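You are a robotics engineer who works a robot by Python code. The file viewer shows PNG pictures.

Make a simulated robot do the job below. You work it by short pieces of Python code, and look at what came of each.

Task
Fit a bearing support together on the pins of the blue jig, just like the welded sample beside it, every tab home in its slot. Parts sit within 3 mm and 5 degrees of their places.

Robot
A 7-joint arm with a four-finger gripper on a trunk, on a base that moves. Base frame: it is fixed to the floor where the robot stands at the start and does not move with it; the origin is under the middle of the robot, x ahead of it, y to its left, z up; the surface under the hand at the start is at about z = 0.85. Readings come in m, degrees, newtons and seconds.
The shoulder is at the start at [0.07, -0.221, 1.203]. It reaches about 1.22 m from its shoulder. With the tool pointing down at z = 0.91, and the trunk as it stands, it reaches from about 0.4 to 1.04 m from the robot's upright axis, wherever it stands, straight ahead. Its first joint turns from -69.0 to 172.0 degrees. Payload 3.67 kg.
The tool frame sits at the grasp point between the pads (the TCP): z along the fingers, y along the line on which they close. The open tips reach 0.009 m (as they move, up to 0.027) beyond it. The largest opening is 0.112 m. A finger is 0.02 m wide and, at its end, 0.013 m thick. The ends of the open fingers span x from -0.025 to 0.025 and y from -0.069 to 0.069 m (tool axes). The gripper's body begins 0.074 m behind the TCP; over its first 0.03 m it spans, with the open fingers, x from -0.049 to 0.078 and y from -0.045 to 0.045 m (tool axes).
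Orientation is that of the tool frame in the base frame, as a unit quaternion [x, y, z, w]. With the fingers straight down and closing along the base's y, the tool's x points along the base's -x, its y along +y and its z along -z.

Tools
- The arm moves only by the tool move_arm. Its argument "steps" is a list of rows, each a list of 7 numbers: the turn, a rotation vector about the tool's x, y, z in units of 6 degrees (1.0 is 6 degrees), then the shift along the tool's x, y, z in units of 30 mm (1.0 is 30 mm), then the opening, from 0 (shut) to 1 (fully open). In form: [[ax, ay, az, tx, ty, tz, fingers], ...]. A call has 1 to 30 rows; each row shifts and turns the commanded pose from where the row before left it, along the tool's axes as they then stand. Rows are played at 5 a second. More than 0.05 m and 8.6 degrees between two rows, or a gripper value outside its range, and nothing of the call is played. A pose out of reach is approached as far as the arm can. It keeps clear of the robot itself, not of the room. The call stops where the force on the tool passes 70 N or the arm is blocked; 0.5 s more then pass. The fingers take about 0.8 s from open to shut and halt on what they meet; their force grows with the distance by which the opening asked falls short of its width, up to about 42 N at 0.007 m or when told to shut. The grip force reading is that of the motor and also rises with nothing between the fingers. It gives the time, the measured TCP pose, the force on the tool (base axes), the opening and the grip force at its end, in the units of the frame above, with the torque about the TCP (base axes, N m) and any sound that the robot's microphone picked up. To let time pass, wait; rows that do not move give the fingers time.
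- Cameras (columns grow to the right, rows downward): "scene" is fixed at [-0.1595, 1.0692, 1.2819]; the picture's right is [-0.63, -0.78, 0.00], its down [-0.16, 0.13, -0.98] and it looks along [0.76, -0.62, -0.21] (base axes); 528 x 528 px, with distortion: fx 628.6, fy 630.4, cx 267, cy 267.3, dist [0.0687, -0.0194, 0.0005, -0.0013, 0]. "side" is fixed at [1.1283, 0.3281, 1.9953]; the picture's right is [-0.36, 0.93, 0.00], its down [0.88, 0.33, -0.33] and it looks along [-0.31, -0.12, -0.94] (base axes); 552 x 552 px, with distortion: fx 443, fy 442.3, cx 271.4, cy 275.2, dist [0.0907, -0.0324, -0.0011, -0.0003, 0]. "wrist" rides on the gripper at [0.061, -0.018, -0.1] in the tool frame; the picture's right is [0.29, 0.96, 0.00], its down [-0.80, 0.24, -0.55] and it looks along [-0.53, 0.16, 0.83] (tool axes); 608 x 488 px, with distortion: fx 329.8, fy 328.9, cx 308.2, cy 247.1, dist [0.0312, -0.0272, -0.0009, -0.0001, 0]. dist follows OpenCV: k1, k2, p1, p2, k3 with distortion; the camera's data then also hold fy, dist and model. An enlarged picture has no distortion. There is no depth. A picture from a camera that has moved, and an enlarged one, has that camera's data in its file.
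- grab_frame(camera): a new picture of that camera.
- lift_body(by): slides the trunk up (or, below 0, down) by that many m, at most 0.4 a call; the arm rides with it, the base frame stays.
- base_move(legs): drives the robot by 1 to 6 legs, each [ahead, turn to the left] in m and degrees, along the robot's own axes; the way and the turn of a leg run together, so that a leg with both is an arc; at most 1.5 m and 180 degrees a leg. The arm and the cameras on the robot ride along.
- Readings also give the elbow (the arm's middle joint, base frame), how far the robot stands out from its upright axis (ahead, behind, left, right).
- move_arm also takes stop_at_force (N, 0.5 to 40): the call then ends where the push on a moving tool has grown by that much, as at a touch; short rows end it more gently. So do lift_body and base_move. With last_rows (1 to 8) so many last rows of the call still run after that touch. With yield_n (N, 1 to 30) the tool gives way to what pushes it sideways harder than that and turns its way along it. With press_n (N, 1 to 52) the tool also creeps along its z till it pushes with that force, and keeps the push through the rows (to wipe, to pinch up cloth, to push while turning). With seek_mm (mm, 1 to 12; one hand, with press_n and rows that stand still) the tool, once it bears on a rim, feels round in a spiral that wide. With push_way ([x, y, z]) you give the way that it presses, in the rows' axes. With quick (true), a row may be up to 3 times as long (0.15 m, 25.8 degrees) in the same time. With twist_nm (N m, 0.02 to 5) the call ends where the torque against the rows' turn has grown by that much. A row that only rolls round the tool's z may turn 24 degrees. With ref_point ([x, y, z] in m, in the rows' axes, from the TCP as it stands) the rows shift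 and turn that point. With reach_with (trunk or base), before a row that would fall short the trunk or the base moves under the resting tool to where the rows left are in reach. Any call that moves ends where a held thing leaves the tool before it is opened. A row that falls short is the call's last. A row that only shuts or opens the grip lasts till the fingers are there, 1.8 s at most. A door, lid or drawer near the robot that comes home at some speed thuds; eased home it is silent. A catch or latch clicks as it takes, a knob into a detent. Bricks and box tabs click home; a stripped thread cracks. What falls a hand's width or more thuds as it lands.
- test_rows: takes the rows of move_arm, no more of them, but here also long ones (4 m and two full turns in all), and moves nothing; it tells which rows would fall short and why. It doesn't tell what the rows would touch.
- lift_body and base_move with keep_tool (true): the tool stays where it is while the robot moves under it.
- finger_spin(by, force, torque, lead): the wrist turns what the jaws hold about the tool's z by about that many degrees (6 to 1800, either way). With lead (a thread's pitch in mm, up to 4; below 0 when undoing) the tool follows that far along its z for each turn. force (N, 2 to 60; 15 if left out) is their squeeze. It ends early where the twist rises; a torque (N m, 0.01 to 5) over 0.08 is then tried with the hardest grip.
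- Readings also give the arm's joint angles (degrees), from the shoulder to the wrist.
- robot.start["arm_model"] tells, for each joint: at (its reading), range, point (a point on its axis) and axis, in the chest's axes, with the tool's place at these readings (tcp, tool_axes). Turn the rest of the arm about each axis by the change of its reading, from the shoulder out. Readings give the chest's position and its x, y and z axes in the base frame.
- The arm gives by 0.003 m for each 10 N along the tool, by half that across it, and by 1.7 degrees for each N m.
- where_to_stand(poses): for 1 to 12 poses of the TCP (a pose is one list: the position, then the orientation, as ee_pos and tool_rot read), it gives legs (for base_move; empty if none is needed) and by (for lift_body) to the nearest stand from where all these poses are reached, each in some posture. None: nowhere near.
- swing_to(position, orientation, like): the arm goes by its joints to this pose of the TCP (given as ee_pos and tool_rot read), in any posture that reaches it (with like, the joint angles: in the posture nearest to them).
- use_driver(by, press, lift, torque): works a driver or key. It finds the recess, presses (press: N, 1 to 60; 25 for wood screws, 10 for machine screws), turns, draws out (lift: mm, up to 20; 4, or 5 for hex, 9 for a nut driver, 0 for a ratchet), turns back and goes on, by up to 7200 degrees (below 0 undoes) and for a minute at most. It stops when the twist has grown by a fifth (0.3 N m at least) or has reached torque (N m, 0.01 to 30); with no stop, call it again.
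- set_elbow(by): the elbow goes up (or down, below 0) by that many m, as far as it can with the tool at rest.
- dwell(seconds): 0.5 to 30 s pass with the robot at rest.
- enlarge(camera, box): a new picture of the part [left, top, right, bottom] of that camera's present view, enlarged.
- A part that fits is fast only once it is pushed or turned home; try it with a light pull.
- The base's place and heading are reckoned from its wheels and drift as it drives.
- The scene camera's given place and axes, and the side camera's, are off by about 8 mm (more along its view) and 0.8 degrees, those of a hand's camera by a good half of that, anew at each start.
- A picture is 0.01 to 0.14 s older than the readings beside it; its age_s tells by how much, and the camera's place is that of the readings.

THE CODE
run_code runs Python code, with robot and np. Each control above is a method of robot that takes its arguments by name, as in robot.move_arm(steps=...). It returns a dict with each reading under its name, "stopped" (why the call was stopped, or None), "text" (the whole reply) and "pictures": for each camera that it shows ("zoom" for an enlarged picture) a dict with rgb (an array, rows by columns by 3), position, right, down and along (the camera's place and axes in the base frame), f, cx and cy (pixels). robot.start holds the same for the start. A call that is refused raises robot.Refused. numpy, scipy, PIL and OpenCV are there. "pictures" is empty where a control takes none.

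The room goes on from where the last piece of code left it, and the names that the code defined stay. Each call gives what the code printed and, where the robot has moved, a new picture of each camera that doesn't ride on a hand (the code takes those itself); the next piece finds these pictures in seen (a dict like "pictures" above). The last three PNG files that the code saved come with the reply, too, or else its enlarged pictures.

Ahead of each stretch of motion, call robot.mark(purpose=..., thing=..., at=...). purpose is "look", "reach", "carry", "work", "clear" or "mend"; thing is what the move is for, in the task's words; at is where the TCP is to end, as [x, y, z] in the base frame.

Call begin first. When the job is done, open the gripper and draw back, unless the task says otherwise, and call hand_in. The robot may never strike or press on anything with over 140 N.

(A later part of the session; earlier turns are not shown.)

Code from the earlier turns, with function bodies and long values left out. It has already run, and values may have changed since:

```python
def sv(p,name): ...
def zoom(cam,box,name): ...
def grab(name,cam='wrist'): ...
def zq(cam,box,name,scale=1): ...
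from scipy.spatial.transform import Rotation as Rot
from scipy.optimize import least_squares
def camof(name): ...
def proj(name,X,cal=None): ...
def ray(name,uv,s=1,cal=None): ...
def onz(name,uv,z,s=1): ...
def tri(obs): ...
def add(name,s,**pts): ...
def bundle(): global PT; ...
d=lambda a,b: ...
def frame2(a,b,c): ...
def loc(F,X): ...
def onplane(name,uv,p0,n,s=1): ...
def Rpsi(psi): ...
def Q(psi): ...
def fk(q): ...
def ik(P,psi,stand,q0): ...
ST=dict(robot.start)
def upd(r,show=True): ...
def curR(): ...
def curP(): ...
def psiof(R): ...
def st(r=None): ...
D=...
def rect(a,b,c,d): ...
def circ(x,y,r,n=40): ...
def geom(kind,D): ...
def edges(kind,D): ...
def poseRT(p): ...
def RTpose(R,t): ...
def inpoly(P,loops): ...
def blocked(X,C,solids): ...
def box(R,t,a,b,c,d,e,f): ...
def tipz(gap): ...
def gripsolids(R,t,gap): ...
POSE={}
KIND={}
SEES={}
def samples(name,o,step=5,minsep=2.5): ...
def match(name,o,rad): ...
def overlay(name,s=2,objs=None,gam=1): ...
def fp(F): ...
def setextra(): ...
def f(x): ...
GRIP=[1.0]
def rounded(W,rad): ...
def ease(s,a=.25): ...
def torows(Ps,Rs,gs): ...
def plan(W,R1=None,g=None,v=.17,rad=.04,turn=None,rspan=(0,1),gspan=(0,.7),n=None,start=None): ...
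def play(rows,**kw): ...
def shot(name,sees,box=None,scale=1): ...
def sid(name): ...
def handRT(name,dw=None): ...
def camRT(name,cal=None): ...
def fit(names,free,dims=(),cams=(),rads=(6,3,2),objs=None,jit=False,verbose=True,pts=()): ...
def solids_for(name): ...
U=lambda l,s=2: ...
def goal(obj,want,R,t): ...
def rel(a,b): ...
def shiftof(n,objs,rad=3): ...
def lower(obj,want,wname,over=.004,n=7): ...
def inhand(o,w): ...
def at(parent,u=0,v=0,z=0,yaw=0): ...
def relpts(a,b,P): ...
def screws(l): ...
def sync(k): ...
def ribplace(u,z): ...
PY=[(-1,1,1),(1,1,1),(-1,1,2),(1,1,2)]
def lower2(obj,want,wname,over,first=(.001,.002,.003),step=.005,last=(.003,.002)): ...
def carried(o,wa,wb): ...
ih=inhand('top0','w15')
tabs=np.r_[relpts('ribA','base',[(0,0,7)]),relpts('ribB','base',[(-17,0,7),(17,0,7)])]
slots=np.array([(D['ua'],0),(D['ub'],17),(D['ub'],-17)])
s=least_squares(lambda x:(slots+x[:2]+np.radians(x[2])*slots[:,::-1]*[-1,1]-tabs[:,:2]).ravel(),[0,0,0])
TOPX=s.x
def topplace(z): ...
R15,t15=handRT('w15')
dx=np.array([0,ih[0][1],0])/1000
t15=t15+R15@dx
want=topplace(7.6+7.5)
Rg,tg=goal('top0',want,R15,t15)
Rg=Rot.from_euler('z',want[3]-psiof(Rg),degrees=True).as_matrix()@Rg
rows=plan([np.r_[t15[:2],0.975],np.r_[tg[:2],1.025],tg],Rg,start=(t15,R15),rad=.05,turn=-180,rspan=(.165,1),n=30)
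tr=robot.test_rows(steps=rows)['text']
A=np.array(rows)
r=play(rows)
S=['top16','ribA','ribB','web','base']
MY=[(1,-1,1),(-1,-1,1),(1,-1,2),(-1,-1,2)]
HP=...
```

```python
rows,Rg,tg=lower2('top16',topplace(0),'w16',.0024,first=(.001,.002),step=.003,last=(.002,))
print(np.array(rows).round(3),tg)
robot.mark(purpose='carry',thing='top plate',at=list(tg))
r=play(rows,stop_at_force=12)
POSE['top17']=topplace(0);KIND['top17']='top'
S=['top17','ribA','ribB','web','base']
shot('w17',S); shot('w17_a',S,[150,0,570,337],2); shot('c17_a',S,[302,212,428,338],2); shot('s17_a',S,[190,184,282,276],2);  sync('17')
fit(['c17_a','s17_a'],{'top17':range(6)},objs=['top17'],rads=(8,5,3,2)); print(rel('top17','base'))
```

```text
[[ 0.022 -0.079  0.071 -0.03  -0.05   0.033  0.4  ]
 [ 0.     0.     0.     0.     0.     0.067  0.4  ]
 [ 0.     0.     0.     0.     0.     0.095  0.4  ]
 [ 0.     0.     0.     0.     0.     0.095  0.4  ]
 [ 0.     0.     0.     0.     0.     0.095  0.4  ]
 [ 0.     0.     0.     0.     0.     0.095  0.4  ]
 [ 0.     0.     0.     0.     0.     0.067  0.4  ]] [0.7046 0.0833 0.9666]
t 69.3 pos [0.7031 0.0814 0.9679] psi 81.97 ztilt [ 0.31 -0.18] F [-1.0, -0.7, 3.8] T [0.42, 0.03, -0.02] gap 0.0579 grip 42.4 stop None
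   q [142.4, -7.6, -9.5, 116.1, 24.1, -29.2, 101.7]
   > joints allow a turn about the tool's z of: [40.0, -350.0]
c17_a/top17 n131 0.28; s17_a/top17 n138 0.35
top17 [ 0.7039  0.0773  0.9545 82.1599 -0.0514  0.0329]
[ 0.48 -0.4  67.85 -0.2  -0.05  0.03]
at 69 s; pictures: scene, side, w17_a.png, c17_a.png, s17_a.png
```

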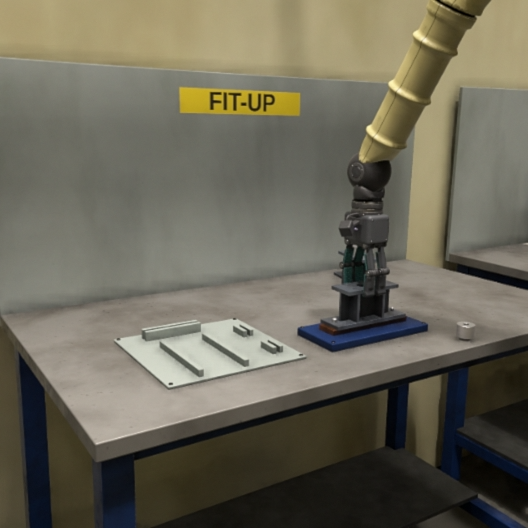

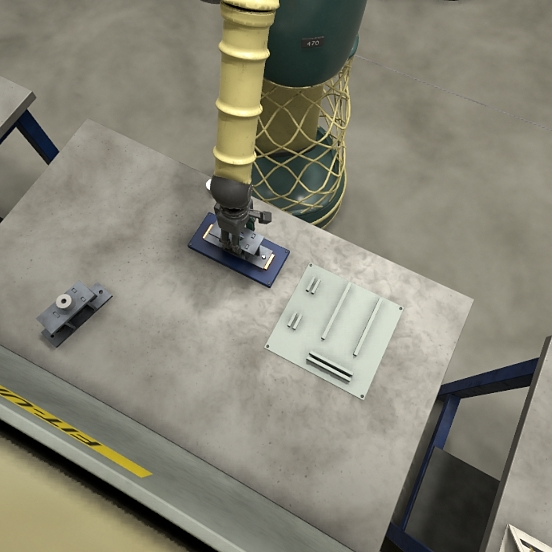

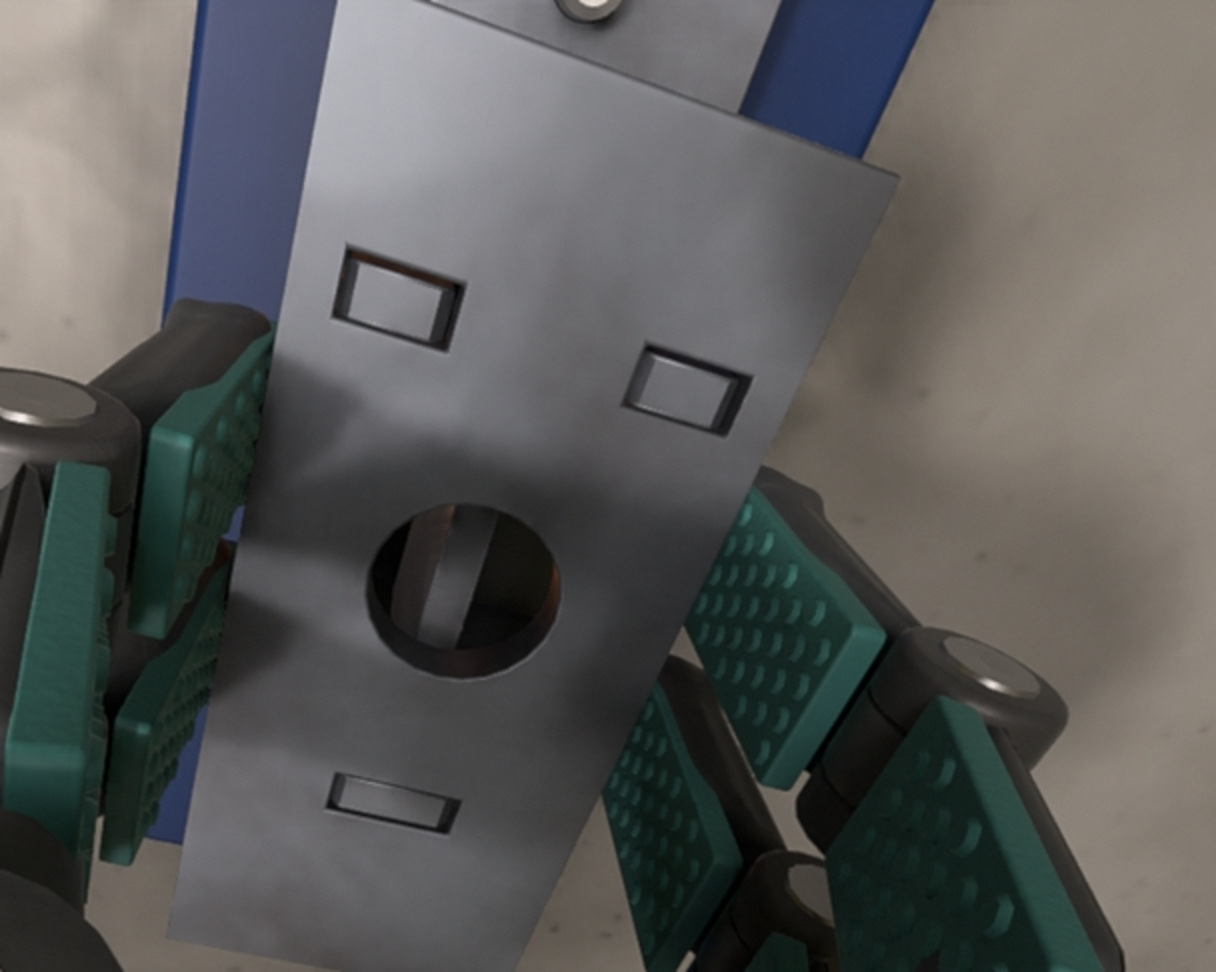

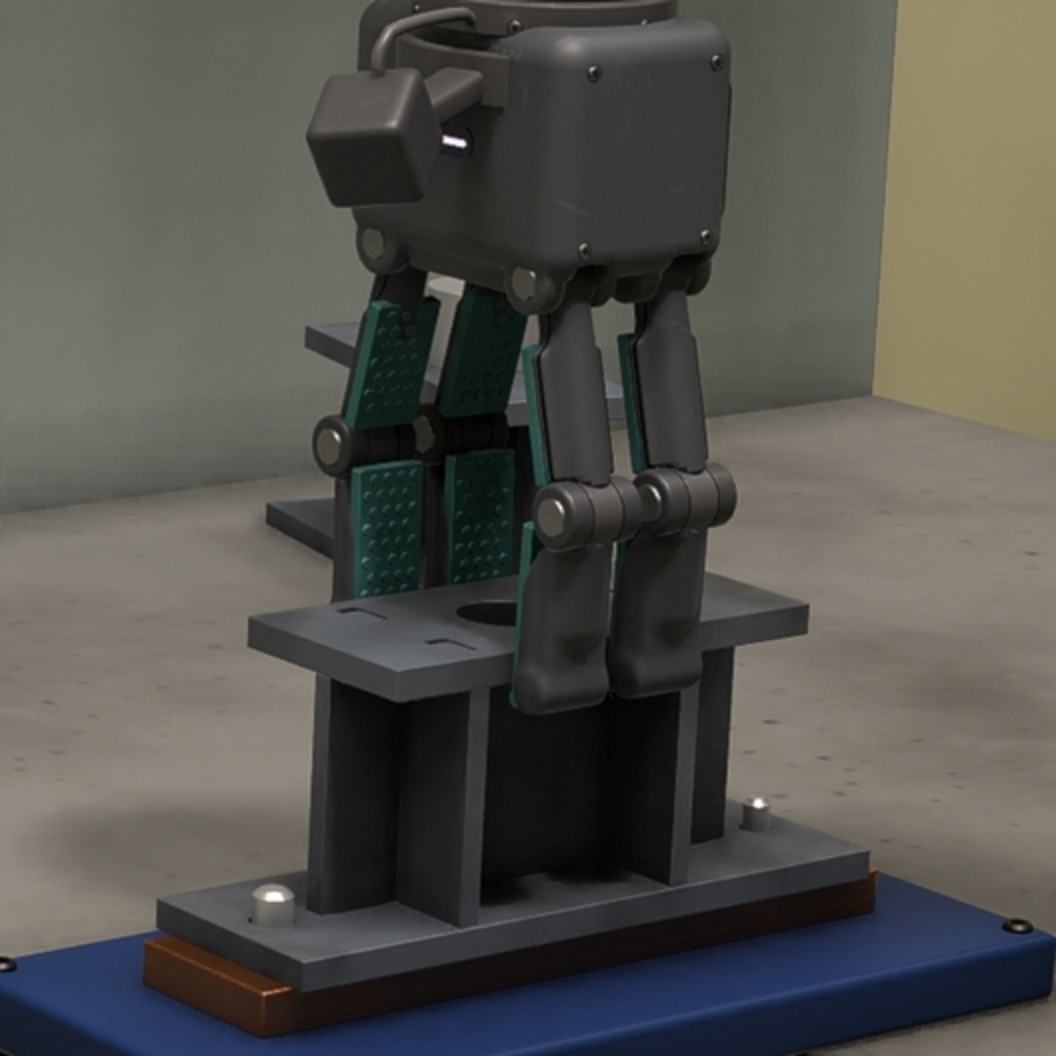

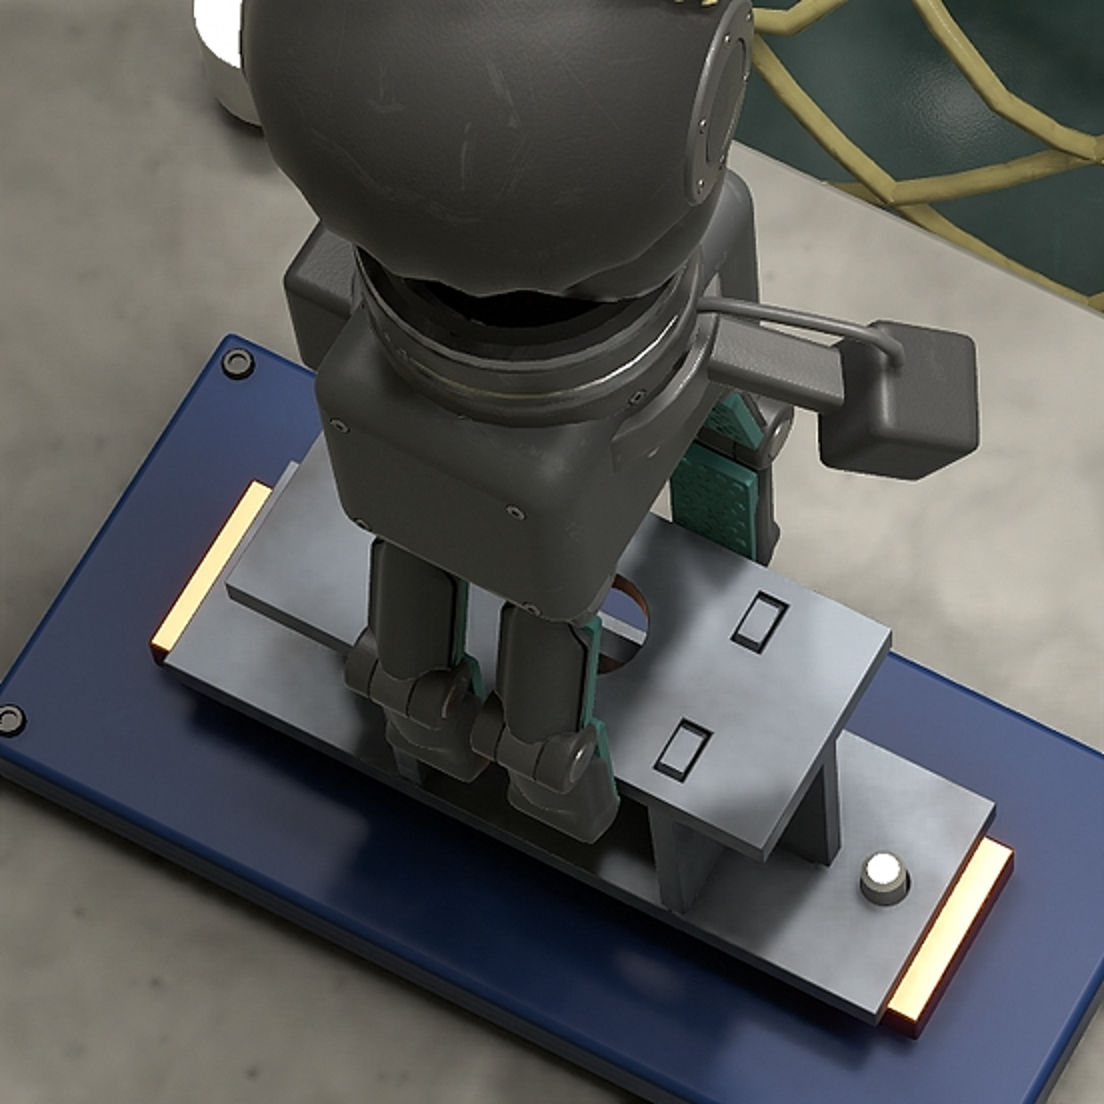

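```python
HP+=[('s17_a','hand',screws(PY),U([(339,426),(516,513),(363,524),(532,610)]),.5),
('c17_a','hand',screws(MY),U([(594,73),(717,62),(585,250),(707,236)]),.5)]
fit([],{},rads=(2,),jit=True,pts=HP[-2:])
R17,t17=handRT('w17'); print(t17,psiof(R17),np.degrees(R17[:2,2]))
b=tri([('s_jig',(148.5,66),1),('c_bush',(274,211),1)]); POSE['bush0']=np.r_[b,0,0,0];KIND['bush0']='bush'
SEES['s_jig']=SEES['c_bush']=['bush0']; D.update(bR=17.8,bH=25,bs=11.8,bsH=7)
fit(['s_jig','c_bush'],{'bush0':range(3)},['bR','br','bH','bs','bsH'],rads=(8,5,3,2)); overlay('c_bush')
tgt=POSE['bush0'][:3]+[0,0,.005]
Rc=Rg.copy(); tc=tg-[0,0,.0012]
for psi in(82,110,140):
    GRIP[0]=.66
    rows=plan([np.r_[tc[:2],1.02],np.r_[tgt[:2],0.985],tgt],Rpsi(psi),g=.52,gspan=(.4,.7),start=(tc,Rc),rad=.03,rspan=(.25,.88),v=.15)
    print(psi,len(rows),robot.test_rows(steps=rows)['text'],ik(tgt,psi,(0,0,28),np.array(ST['joint angles']))[0].round(0))
A=np.array(rows); print(np.c_[np.cumsum(A[:,2])*6,np.cumsum(A[:,5])*30,np.cumsum(np.hypot(A[:,3],A[:,4]))*30].round(0).T)
```

```text
s17_a/hand n8 0.38; c17_a/hand n8 0.15
stop 17 [ 0.14  0.05 -0.09] [-0.59  0.05  0.7 ]
[0.7053 0.0835 0.9671] 81.98470186353356 [ 0.1269 -0.1062]
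s_jig/bush0 n150 0.53; c_bush/bush0 n173 0.54
bush0 [ 0.5515 -0.0631  0.8819  0.      0.      0.    ]
{'bR': 17.91, 'br': 5.97, 'bH': 25.29, 'bs': 12.1, 'bsH': 6.94}
82 16 every row is in reach [142.   8. -11. 140.  18.  -1.  95.]
110 16 every row is in reach [142.   8. -11. 140.   4.  -1.  81.]
140 16 every row is in reach [142.   9. -11. 140. -11.  -1.  66.]
[[  0.   0.   0.   0.  -3.  -9. -16. -22. -29. -35. -42. -48. -55. -58. -58. -58.]
 [ -4. -14. -32. -50. -47. -42. -38. -33. -28. -23.  -7.  22.  47.  65.  75.  79.]
 [  0.   0.   1.  16.  45.  73. 101. 130. 158. 186. 208. 212. 212. 212. 212. 212.]]
at 69 s; pictures: scene, side, c_bush_o.png
```

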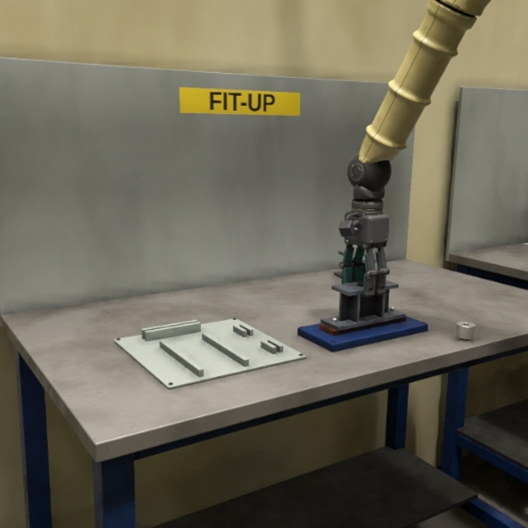

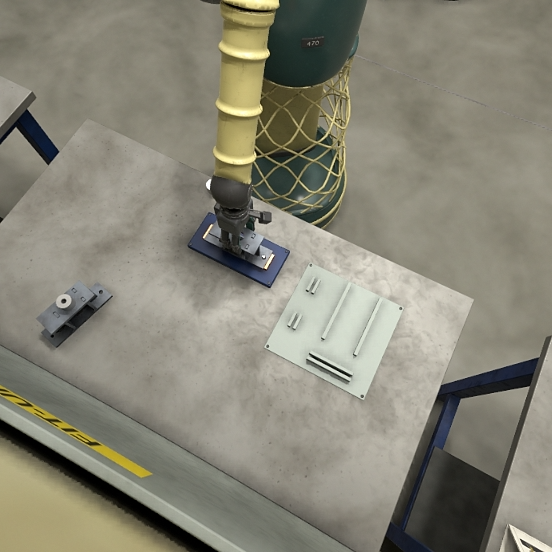

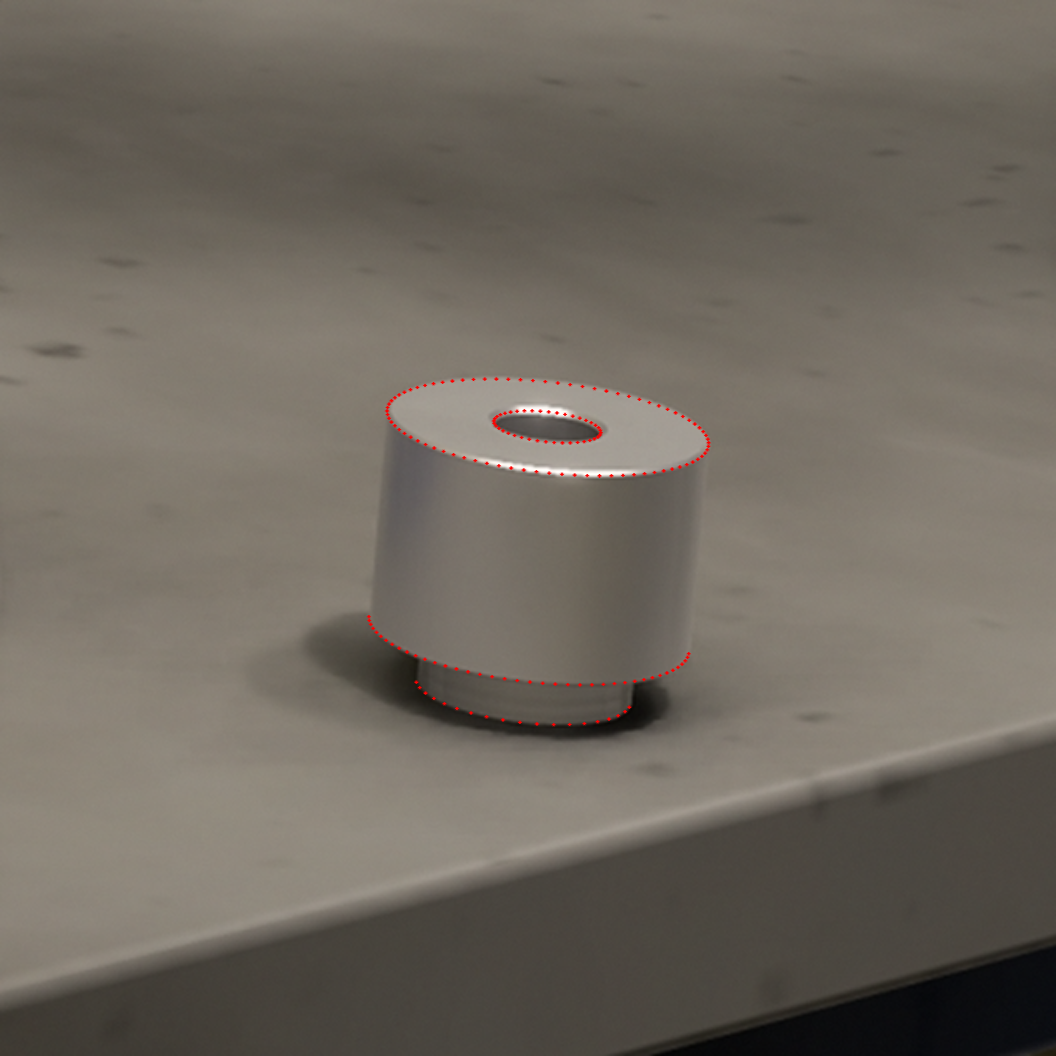

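```python
tgt=POSE['bush0'][:3]+[0,0,.0065]; tc=t17-[0,0,.001]
GRIP[0]=.66
rows=plan([np.r_[tc[:2],1.025],np.r_[tgt[:2],0.99],tgt],Rpsi(82.2),g=.52,gspan=(.4,.7),start=(tc,R17),rad=.035,rspan=(.25,.88),v=.14)
tr=robot.test_rows(steps=rows)['text']; assert 'every row' in tr
robot.mark(purpose='clear',thing='top plate',at=list(t17+[0,0,.04]))
r=play([[0,0,0,0,0,0,.66]])
robot.mark(purpose='reach',thing='bush',at=list(tgt))
r=play(rows); print(tgt)
POSE['top']=POSE['top17'].copy();KIND['top']='top'
S=['top','ribA','ribB','web','base']
shot('c18_j',S,[320,262,408,350],2); shot('s18_j',S,[192,196,284,288],2)
S=['bush0']
shot('w18',S); shot('w18_a',S,[170,90,470,330],2); shot('c18_a',S,[410,230,526,346],2); shot('s18_a',S,[160,115,252,207],2); sync('18')
fit(['c18_j','s18_j'],{'top':range(6)},objs=['top'],rads=(4,3,2)); print(rel('top','base'))
```

```text
t 70.2 pos [0.706  0.0827 0.9674] psi 82.05 ztilt [ 0.31 -0.18] F [-0.6, 0.5, 1.4] T [-0.01, -0.02, 0.0] gap 0.0737 grip 0.0 stop None
   q [142.4, -7.5, -9.5, 116.1, 24.1, -29.2, 101.6]
   > mean force: [-0.1, -0.13, -0.24]
   > joints allow a turn about the tool's z of: [40.0, -350.0]
t 74.0 pos [ 0.5512 -0.0632  0.8876] psi 82.13 ztilt [-0.01 -0.16] F [-0.5, 0.0, 0.1] T [0.01, -0.01, -0.01] gap 0.0578 grip 0.0 stop None
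   q [142.3, 7.7, -10.8, 140.4, 22.3, -1.2, 90.3]
   > joints allow a turn about the tool's z of: [140.0, -360.0]
[ 0.5515 -0.0631  0.8884]
c18_j/top n294 0.32; s18_j/top n336 0.40
top [ 0.7041  0.0771  0.9545 82.1435 -0.011   0.0443]
[ 0.28 -0.59 67.87 -0.21 -0.01  0.04]
at 74 s; pictures: scene, side, w18_a.png, c18_a.png, s18_a.png
```

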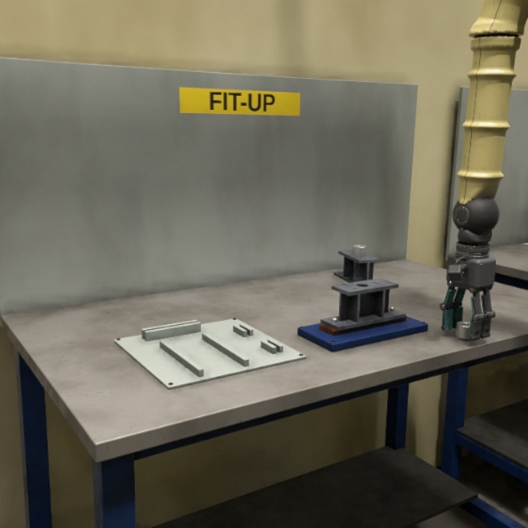

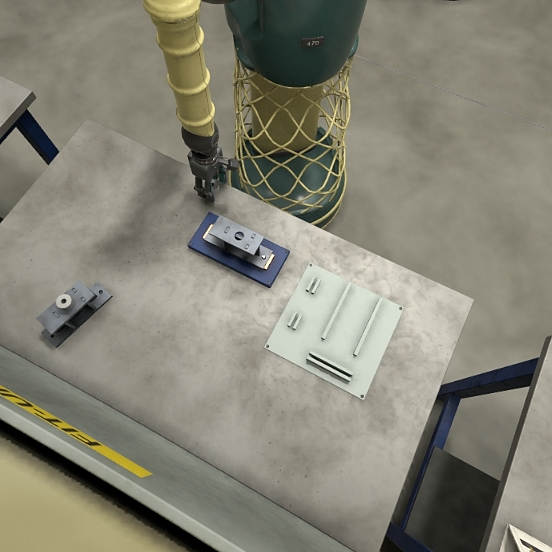

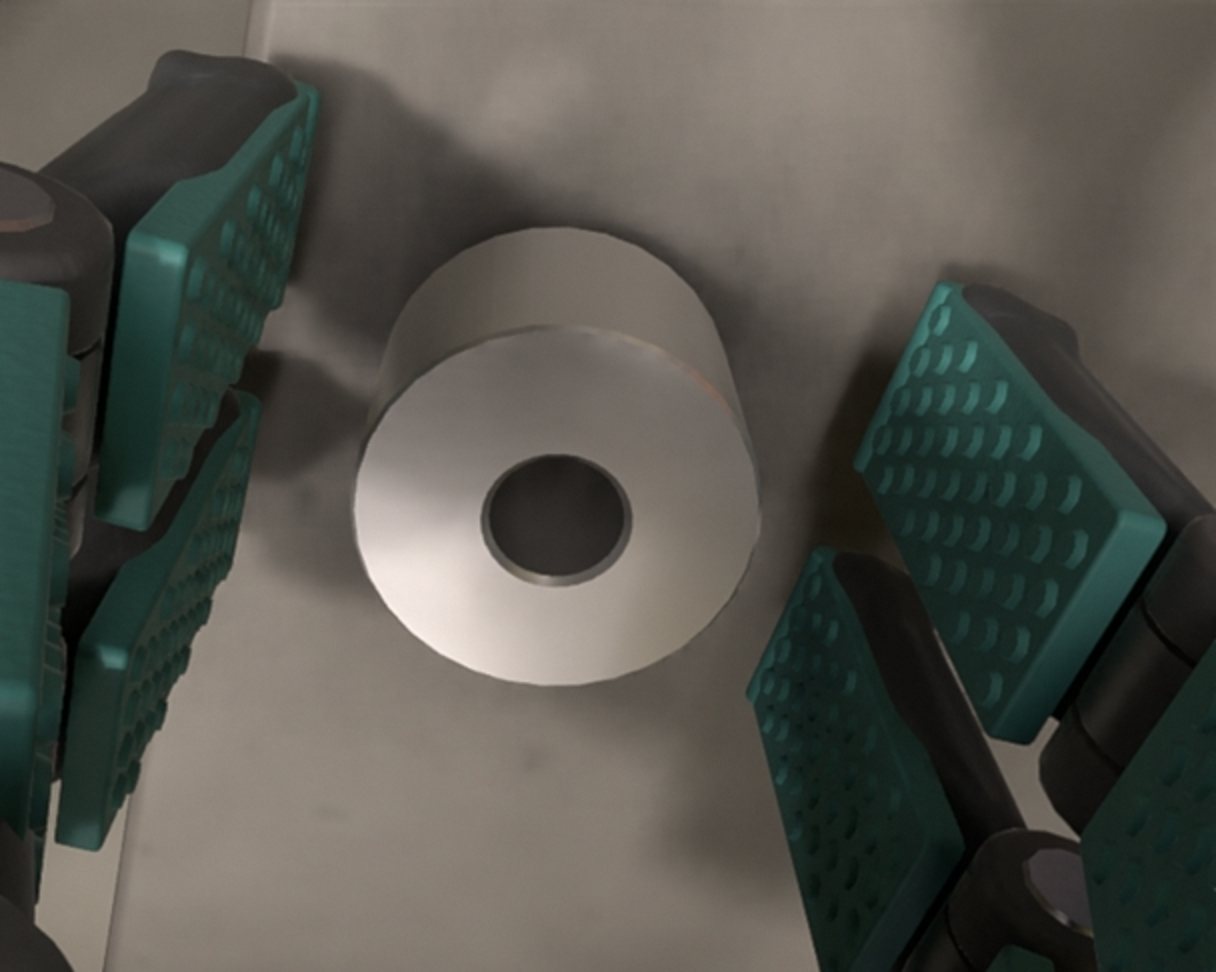

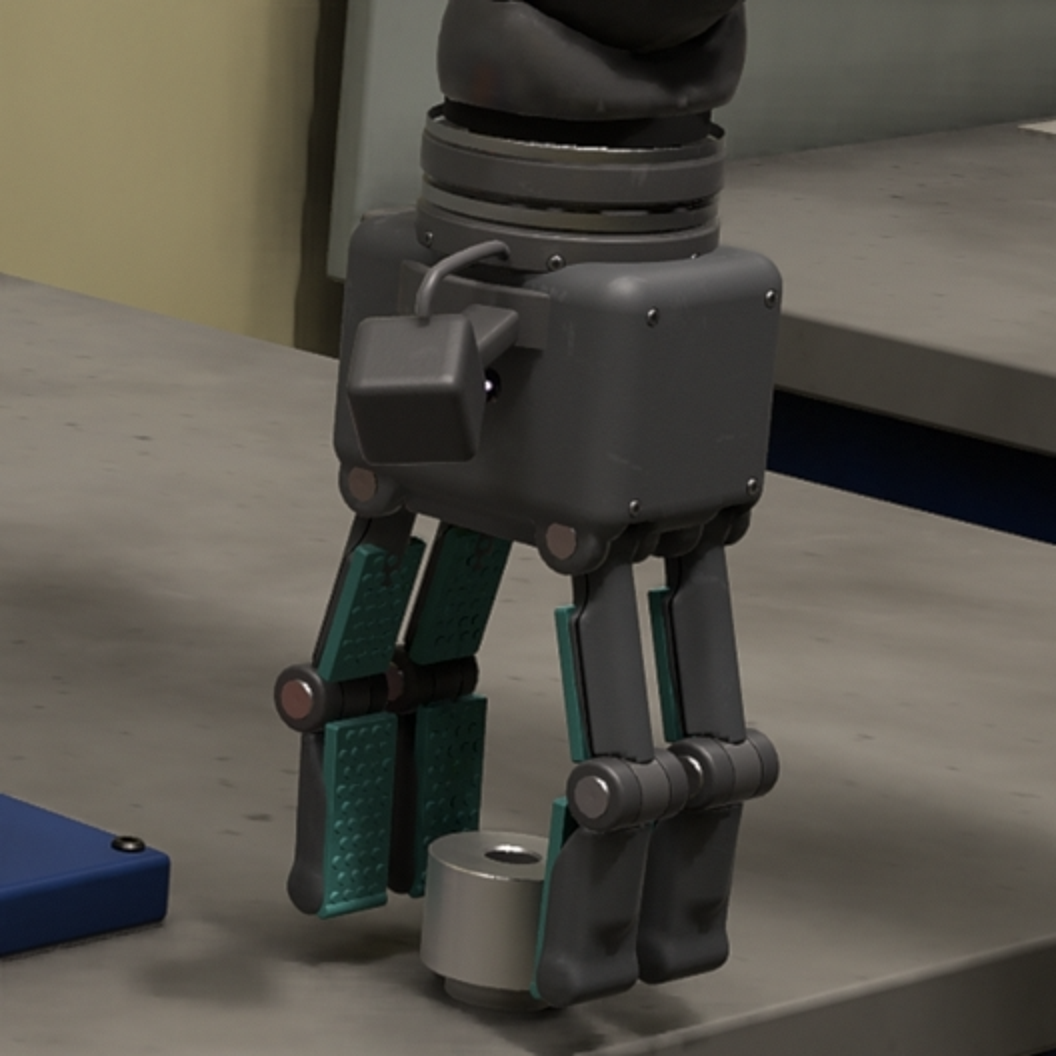

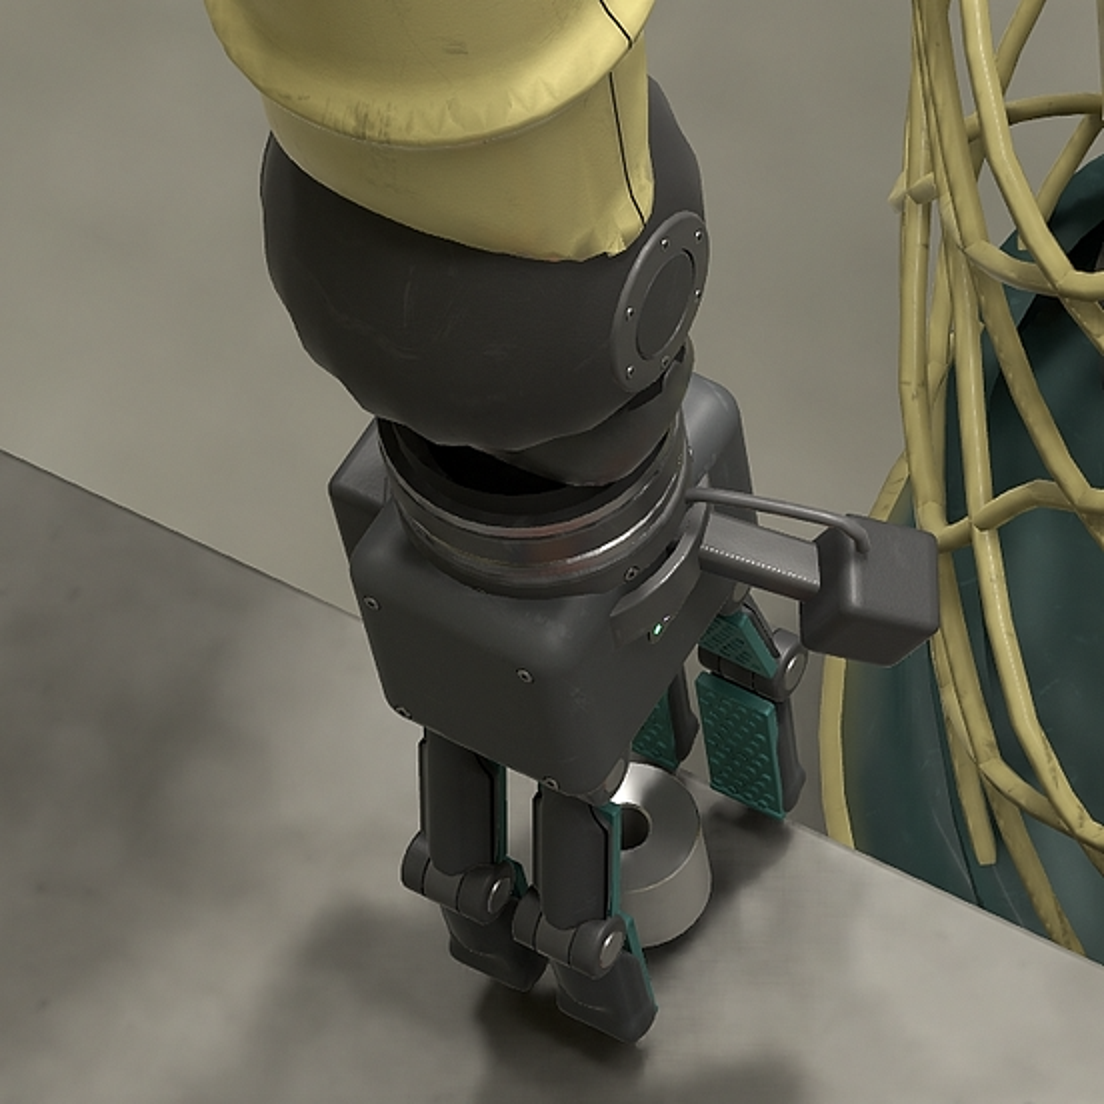

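```python
HP+=[('s18_a','hand',screws(PY),U([(372,604),(525,676),(403,712),(549,784)]),.5),
('c18_a','hand',screws(MY),U([(654,316),(772,298),(635,508),(753,486)]),.5)]
fit([],{},rads=(2,),jit=True,pts=HP[-2:]); print(inhand('bush0','w18')[0])
fit(['w18','w18_a','s18_a','c18_a','c_bush'],{'bush0':range(3)},['bR','br','bH','bs','bsH'],rads=(5,3,2),jit=True,pts=HP[-2:]); ih=inhand('bush0','w18'); print(ih[0])
assert np.abs(ih[0][:2]).max()<2.5 and 4<ih[0][2]<9
R18,t18=handRT('w18'); dx=np.array([ih[0][0],ih[0][1],0])/1000; t18=t18+R18@dx
def bushplace(z): return np.r_[at('top',u=D['uh'],z=D['bH']+z)[:3],0,0,0]
want=bushplace(7+7.5)
Rg,tg=goal('bush0',want,R18,t18); print(tg)
GRIP[0]=.2
rows=plan([np.r_[t18[:2],1.02],np.r_[tg[:2],1.035],tg],Rg,start=(t18,R18),rad=.06,v=.15)
tr=robot.test_rows(steps=rows)['text']; assert 'every row' in tr
robot.mark(purpose='reach',thing='bush',at=list(t18))
r=play([[0,0,0,*(dx/.03),.37],[0,0,0,0,0,0,.2]])
assert 0.03<r['finger_gap']<0.038 and r['grasp_force']>30
robot.mark(purpose='carry',thing='bush',at=list(tg-[0,0,.0145]))
r=play(rows)
POSE['bush19']=want.copy();KIND['bush19']='bush'
S=['bush19','top']
shot('w19',S); shot('w19_a',S,[150,0,570,337],2); shot('c19_a',S,[308,194,418,304],2); shot('s19_a',S,[190,178,282,270],2);  sync('19')
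```

```text
s18_a/hand n8 0.68; c18_a/hand n8 0.35
stop 18 [ 0.26 -0.01 -0.18] [ 0.69  1.06 -0.57]
[ 0.03 -1.1   5.58]
w18/bush0 n140 0.43; w18_a/bush0 n137 0.85; s18_a/bush0 n29 0.72; c18_a/bush0 n108 0.67; c_bush/bush0 n171 0.55; s18_a/hand n8 0.71; c18_a/hand n8 0.41
bush0 [ 0.5513 -0.0629  0.8823  0.      0.      0.    ]
{'bR': 17.71, 'br': 6.57, 'bH': 25.74, 'bs': 12.05, 'bsH': 6.82}
stop 18 [ 0.32 -0.06 -0.15] [ 0.58  0.9  -0.54]
[ 0.32 -1.11  5.14]
[0.7052 0.0852 0.9999]
t 74.7 pos [ 0.5495 -0.0637  0.8875] psi 81.97 ztilt [-0.01 -0.16] F [0.3, -0.2, 0.1] T [0.0, -0.01, -0.02] gap 0.0343 grip 41.9 stop None
   q [142.3, 7.7, -10.7, 140.6, 22.3, -1.0, 90.3]
   > joints allow a turn about the tool's z of: [220.0, -360.0]
t 78.4 pos [0.7033 0.0842 1.0031] psi 82.13 ztilt [-0.01 -0.16] F [0.5, -0.7, -2.1] T [-0.02, -0.01, -0.01] gap 0.0343 grip 41.6 stop None
   q [145.6, -8.7, -10.1, 116.2, 23.9, -32.9, 101.9]
   > joints allow a turn about the tool's z of: [20.0, -350.0]
at 78 s; pictures: scene, side, w19_a.png, c19_a.png, s19_a.png
```

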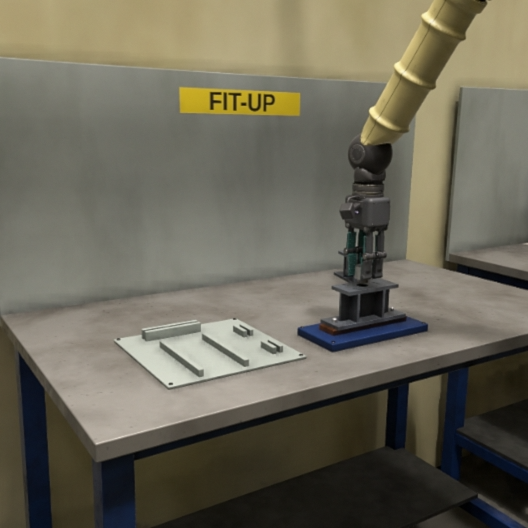

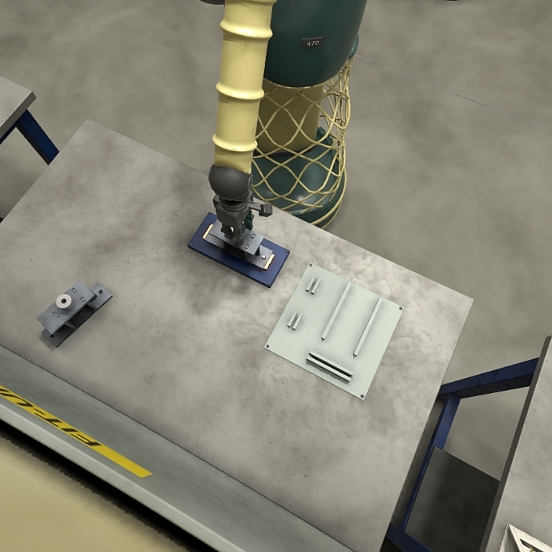

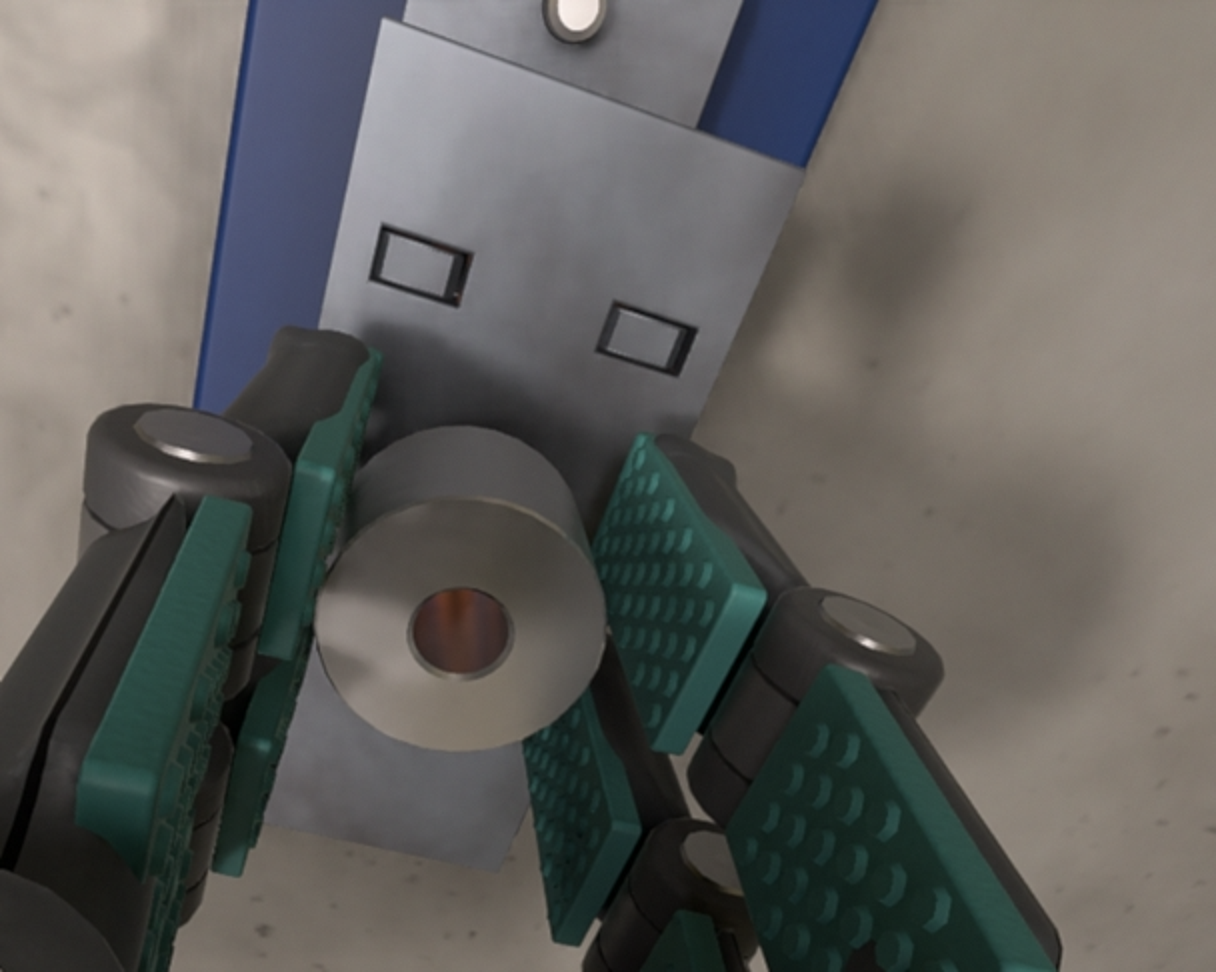

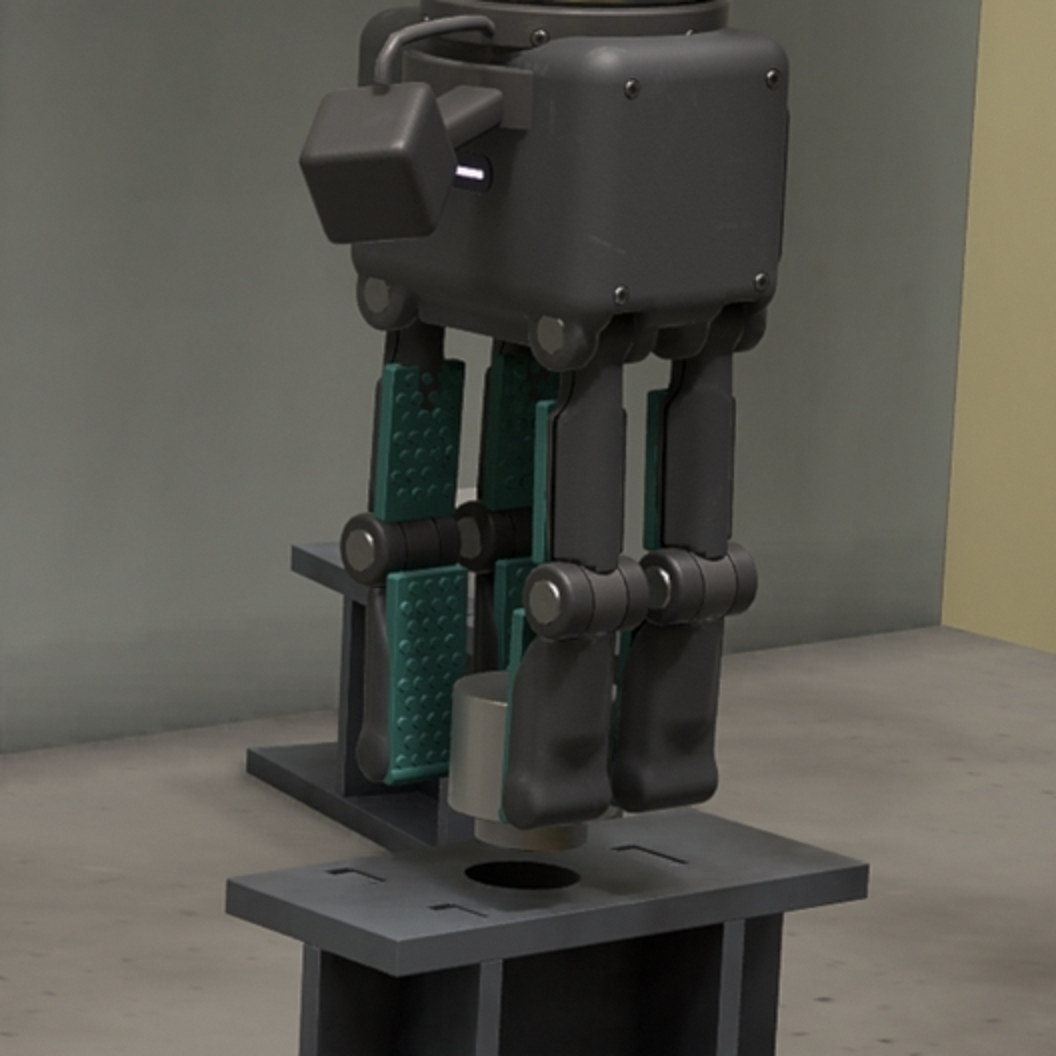

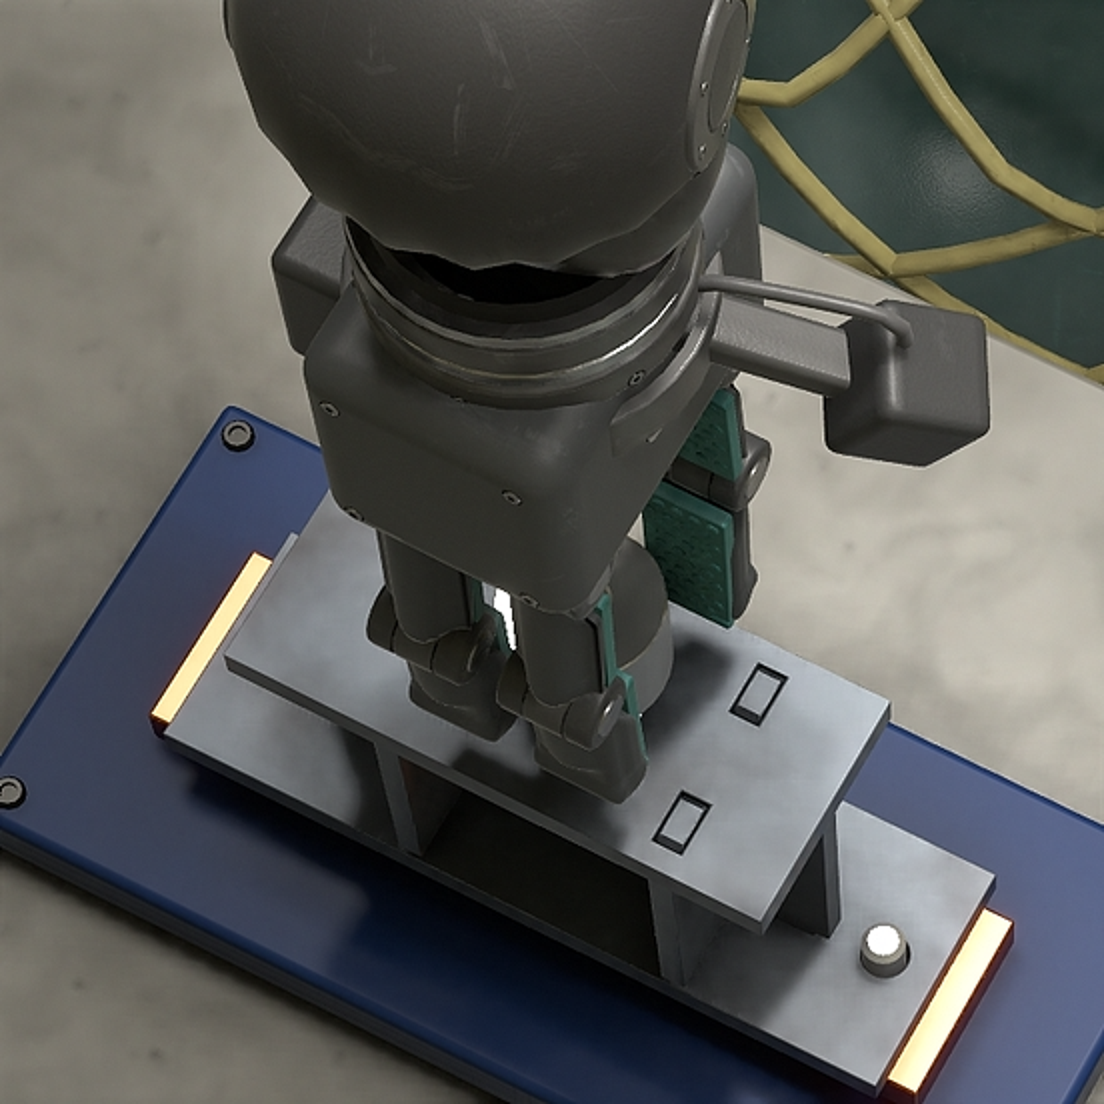

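```python
HP+=[('s19_a','hand',screws(PY),U([(329,409),(511,497),(354,514),(529,601)]),.5),
('c19_a','hand',screws(MY),U([(632,89),(773,77),(621,295),(761,281)]),.5)]
fit([],{},rads=(2,),jit=True,pts=HP[-2:])
shot('c19_b',['bush19','top'],[335,245,395,305]); sync('19')
R,t=handRT('w19'); POSE['bush19']=np.r_[t+R@[0,0,.0053],0,0,0]
fit(['w19','w19_a','c19_a','c19_b','s19_a'],{'bush19':range(3)},rads=(6,4,3,2),jit=True,pts=HP[-2:]); print(rel('bush19','top'),inhand('bush19','w19')[0],D['uh'])
P0=POSE['bush19'].copy()
fit(['w19','w19_a','c19_a','c19_b','s19_a'],{'bush19':[0,1,2,4,5]},rads=(3,2),jit=True,pts=HP[-2:]); print(rel('bush19','top'),relpts('bush19','top',[(0,0,-32.5)]))
R,t=handRT('w19');print(np.degrees(R[:2,2]))
overlay('w19_a');overlay('c19_b',gam=.7)
```

```text
s19_a/hand n8 0.32; c19_a/hand n8 0.28
stop 19 [ 0.12  0.07 -0.1 ] [-0.93  0.22 -0.42]
w19/bush19 n120 0.31; w19/top n109 0.44; w19_a/bush19 n126 0.54; w19_a/top n158 0.67; c19_a/bush19 n52 0.38; c19_a/top n223 0.38; c19_b/bush19 n55 0.87; c19_b/top n344 0.93; s19_a/top n212 0.40; s19_a/hand n8 0.38; c19_a/hand n8 0.20
bush19 [0.7032 0.0854 0.9963 0.     0.     0.    ]
stop 19 [ 0.28 -0.02  0.01] [-1.12 -0.19 -0.3 ]
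[  8.11   1.97  41.76 -82.14   0.05   0.  ] [ 0.37 -0.26  4.82] 8.118351504607102
w19/bush19 n125 0.25; w19/top n109 0.45; w19_a/bush19 n129 0.45; w19_a/top n159 0.72; c19_a/bush19 n51 0.31; c19_a/top n223 0.38; c19_b/bush19 n52 0.68; c19_b/top n344 0.93; s19_a/top n212 0.40; s19_a/hand n8 0.35; c19_a/hand n8 0.21
bush19 [0.7033 0.0851 0.9961 0.     0.8532 0.4216]
stop 19 [ 0.28 -0.02  0.  ] [-1.11 -0.18 -0.31]
[  7.84   1.85  41.59 -82.14   0.9    0.43] [[8.32 2.16 9.09]]
[-0.1526 -0.0681]
at 78 s; pictures: c19_b.png, w19_a_o.png, c19_b_o.png
```

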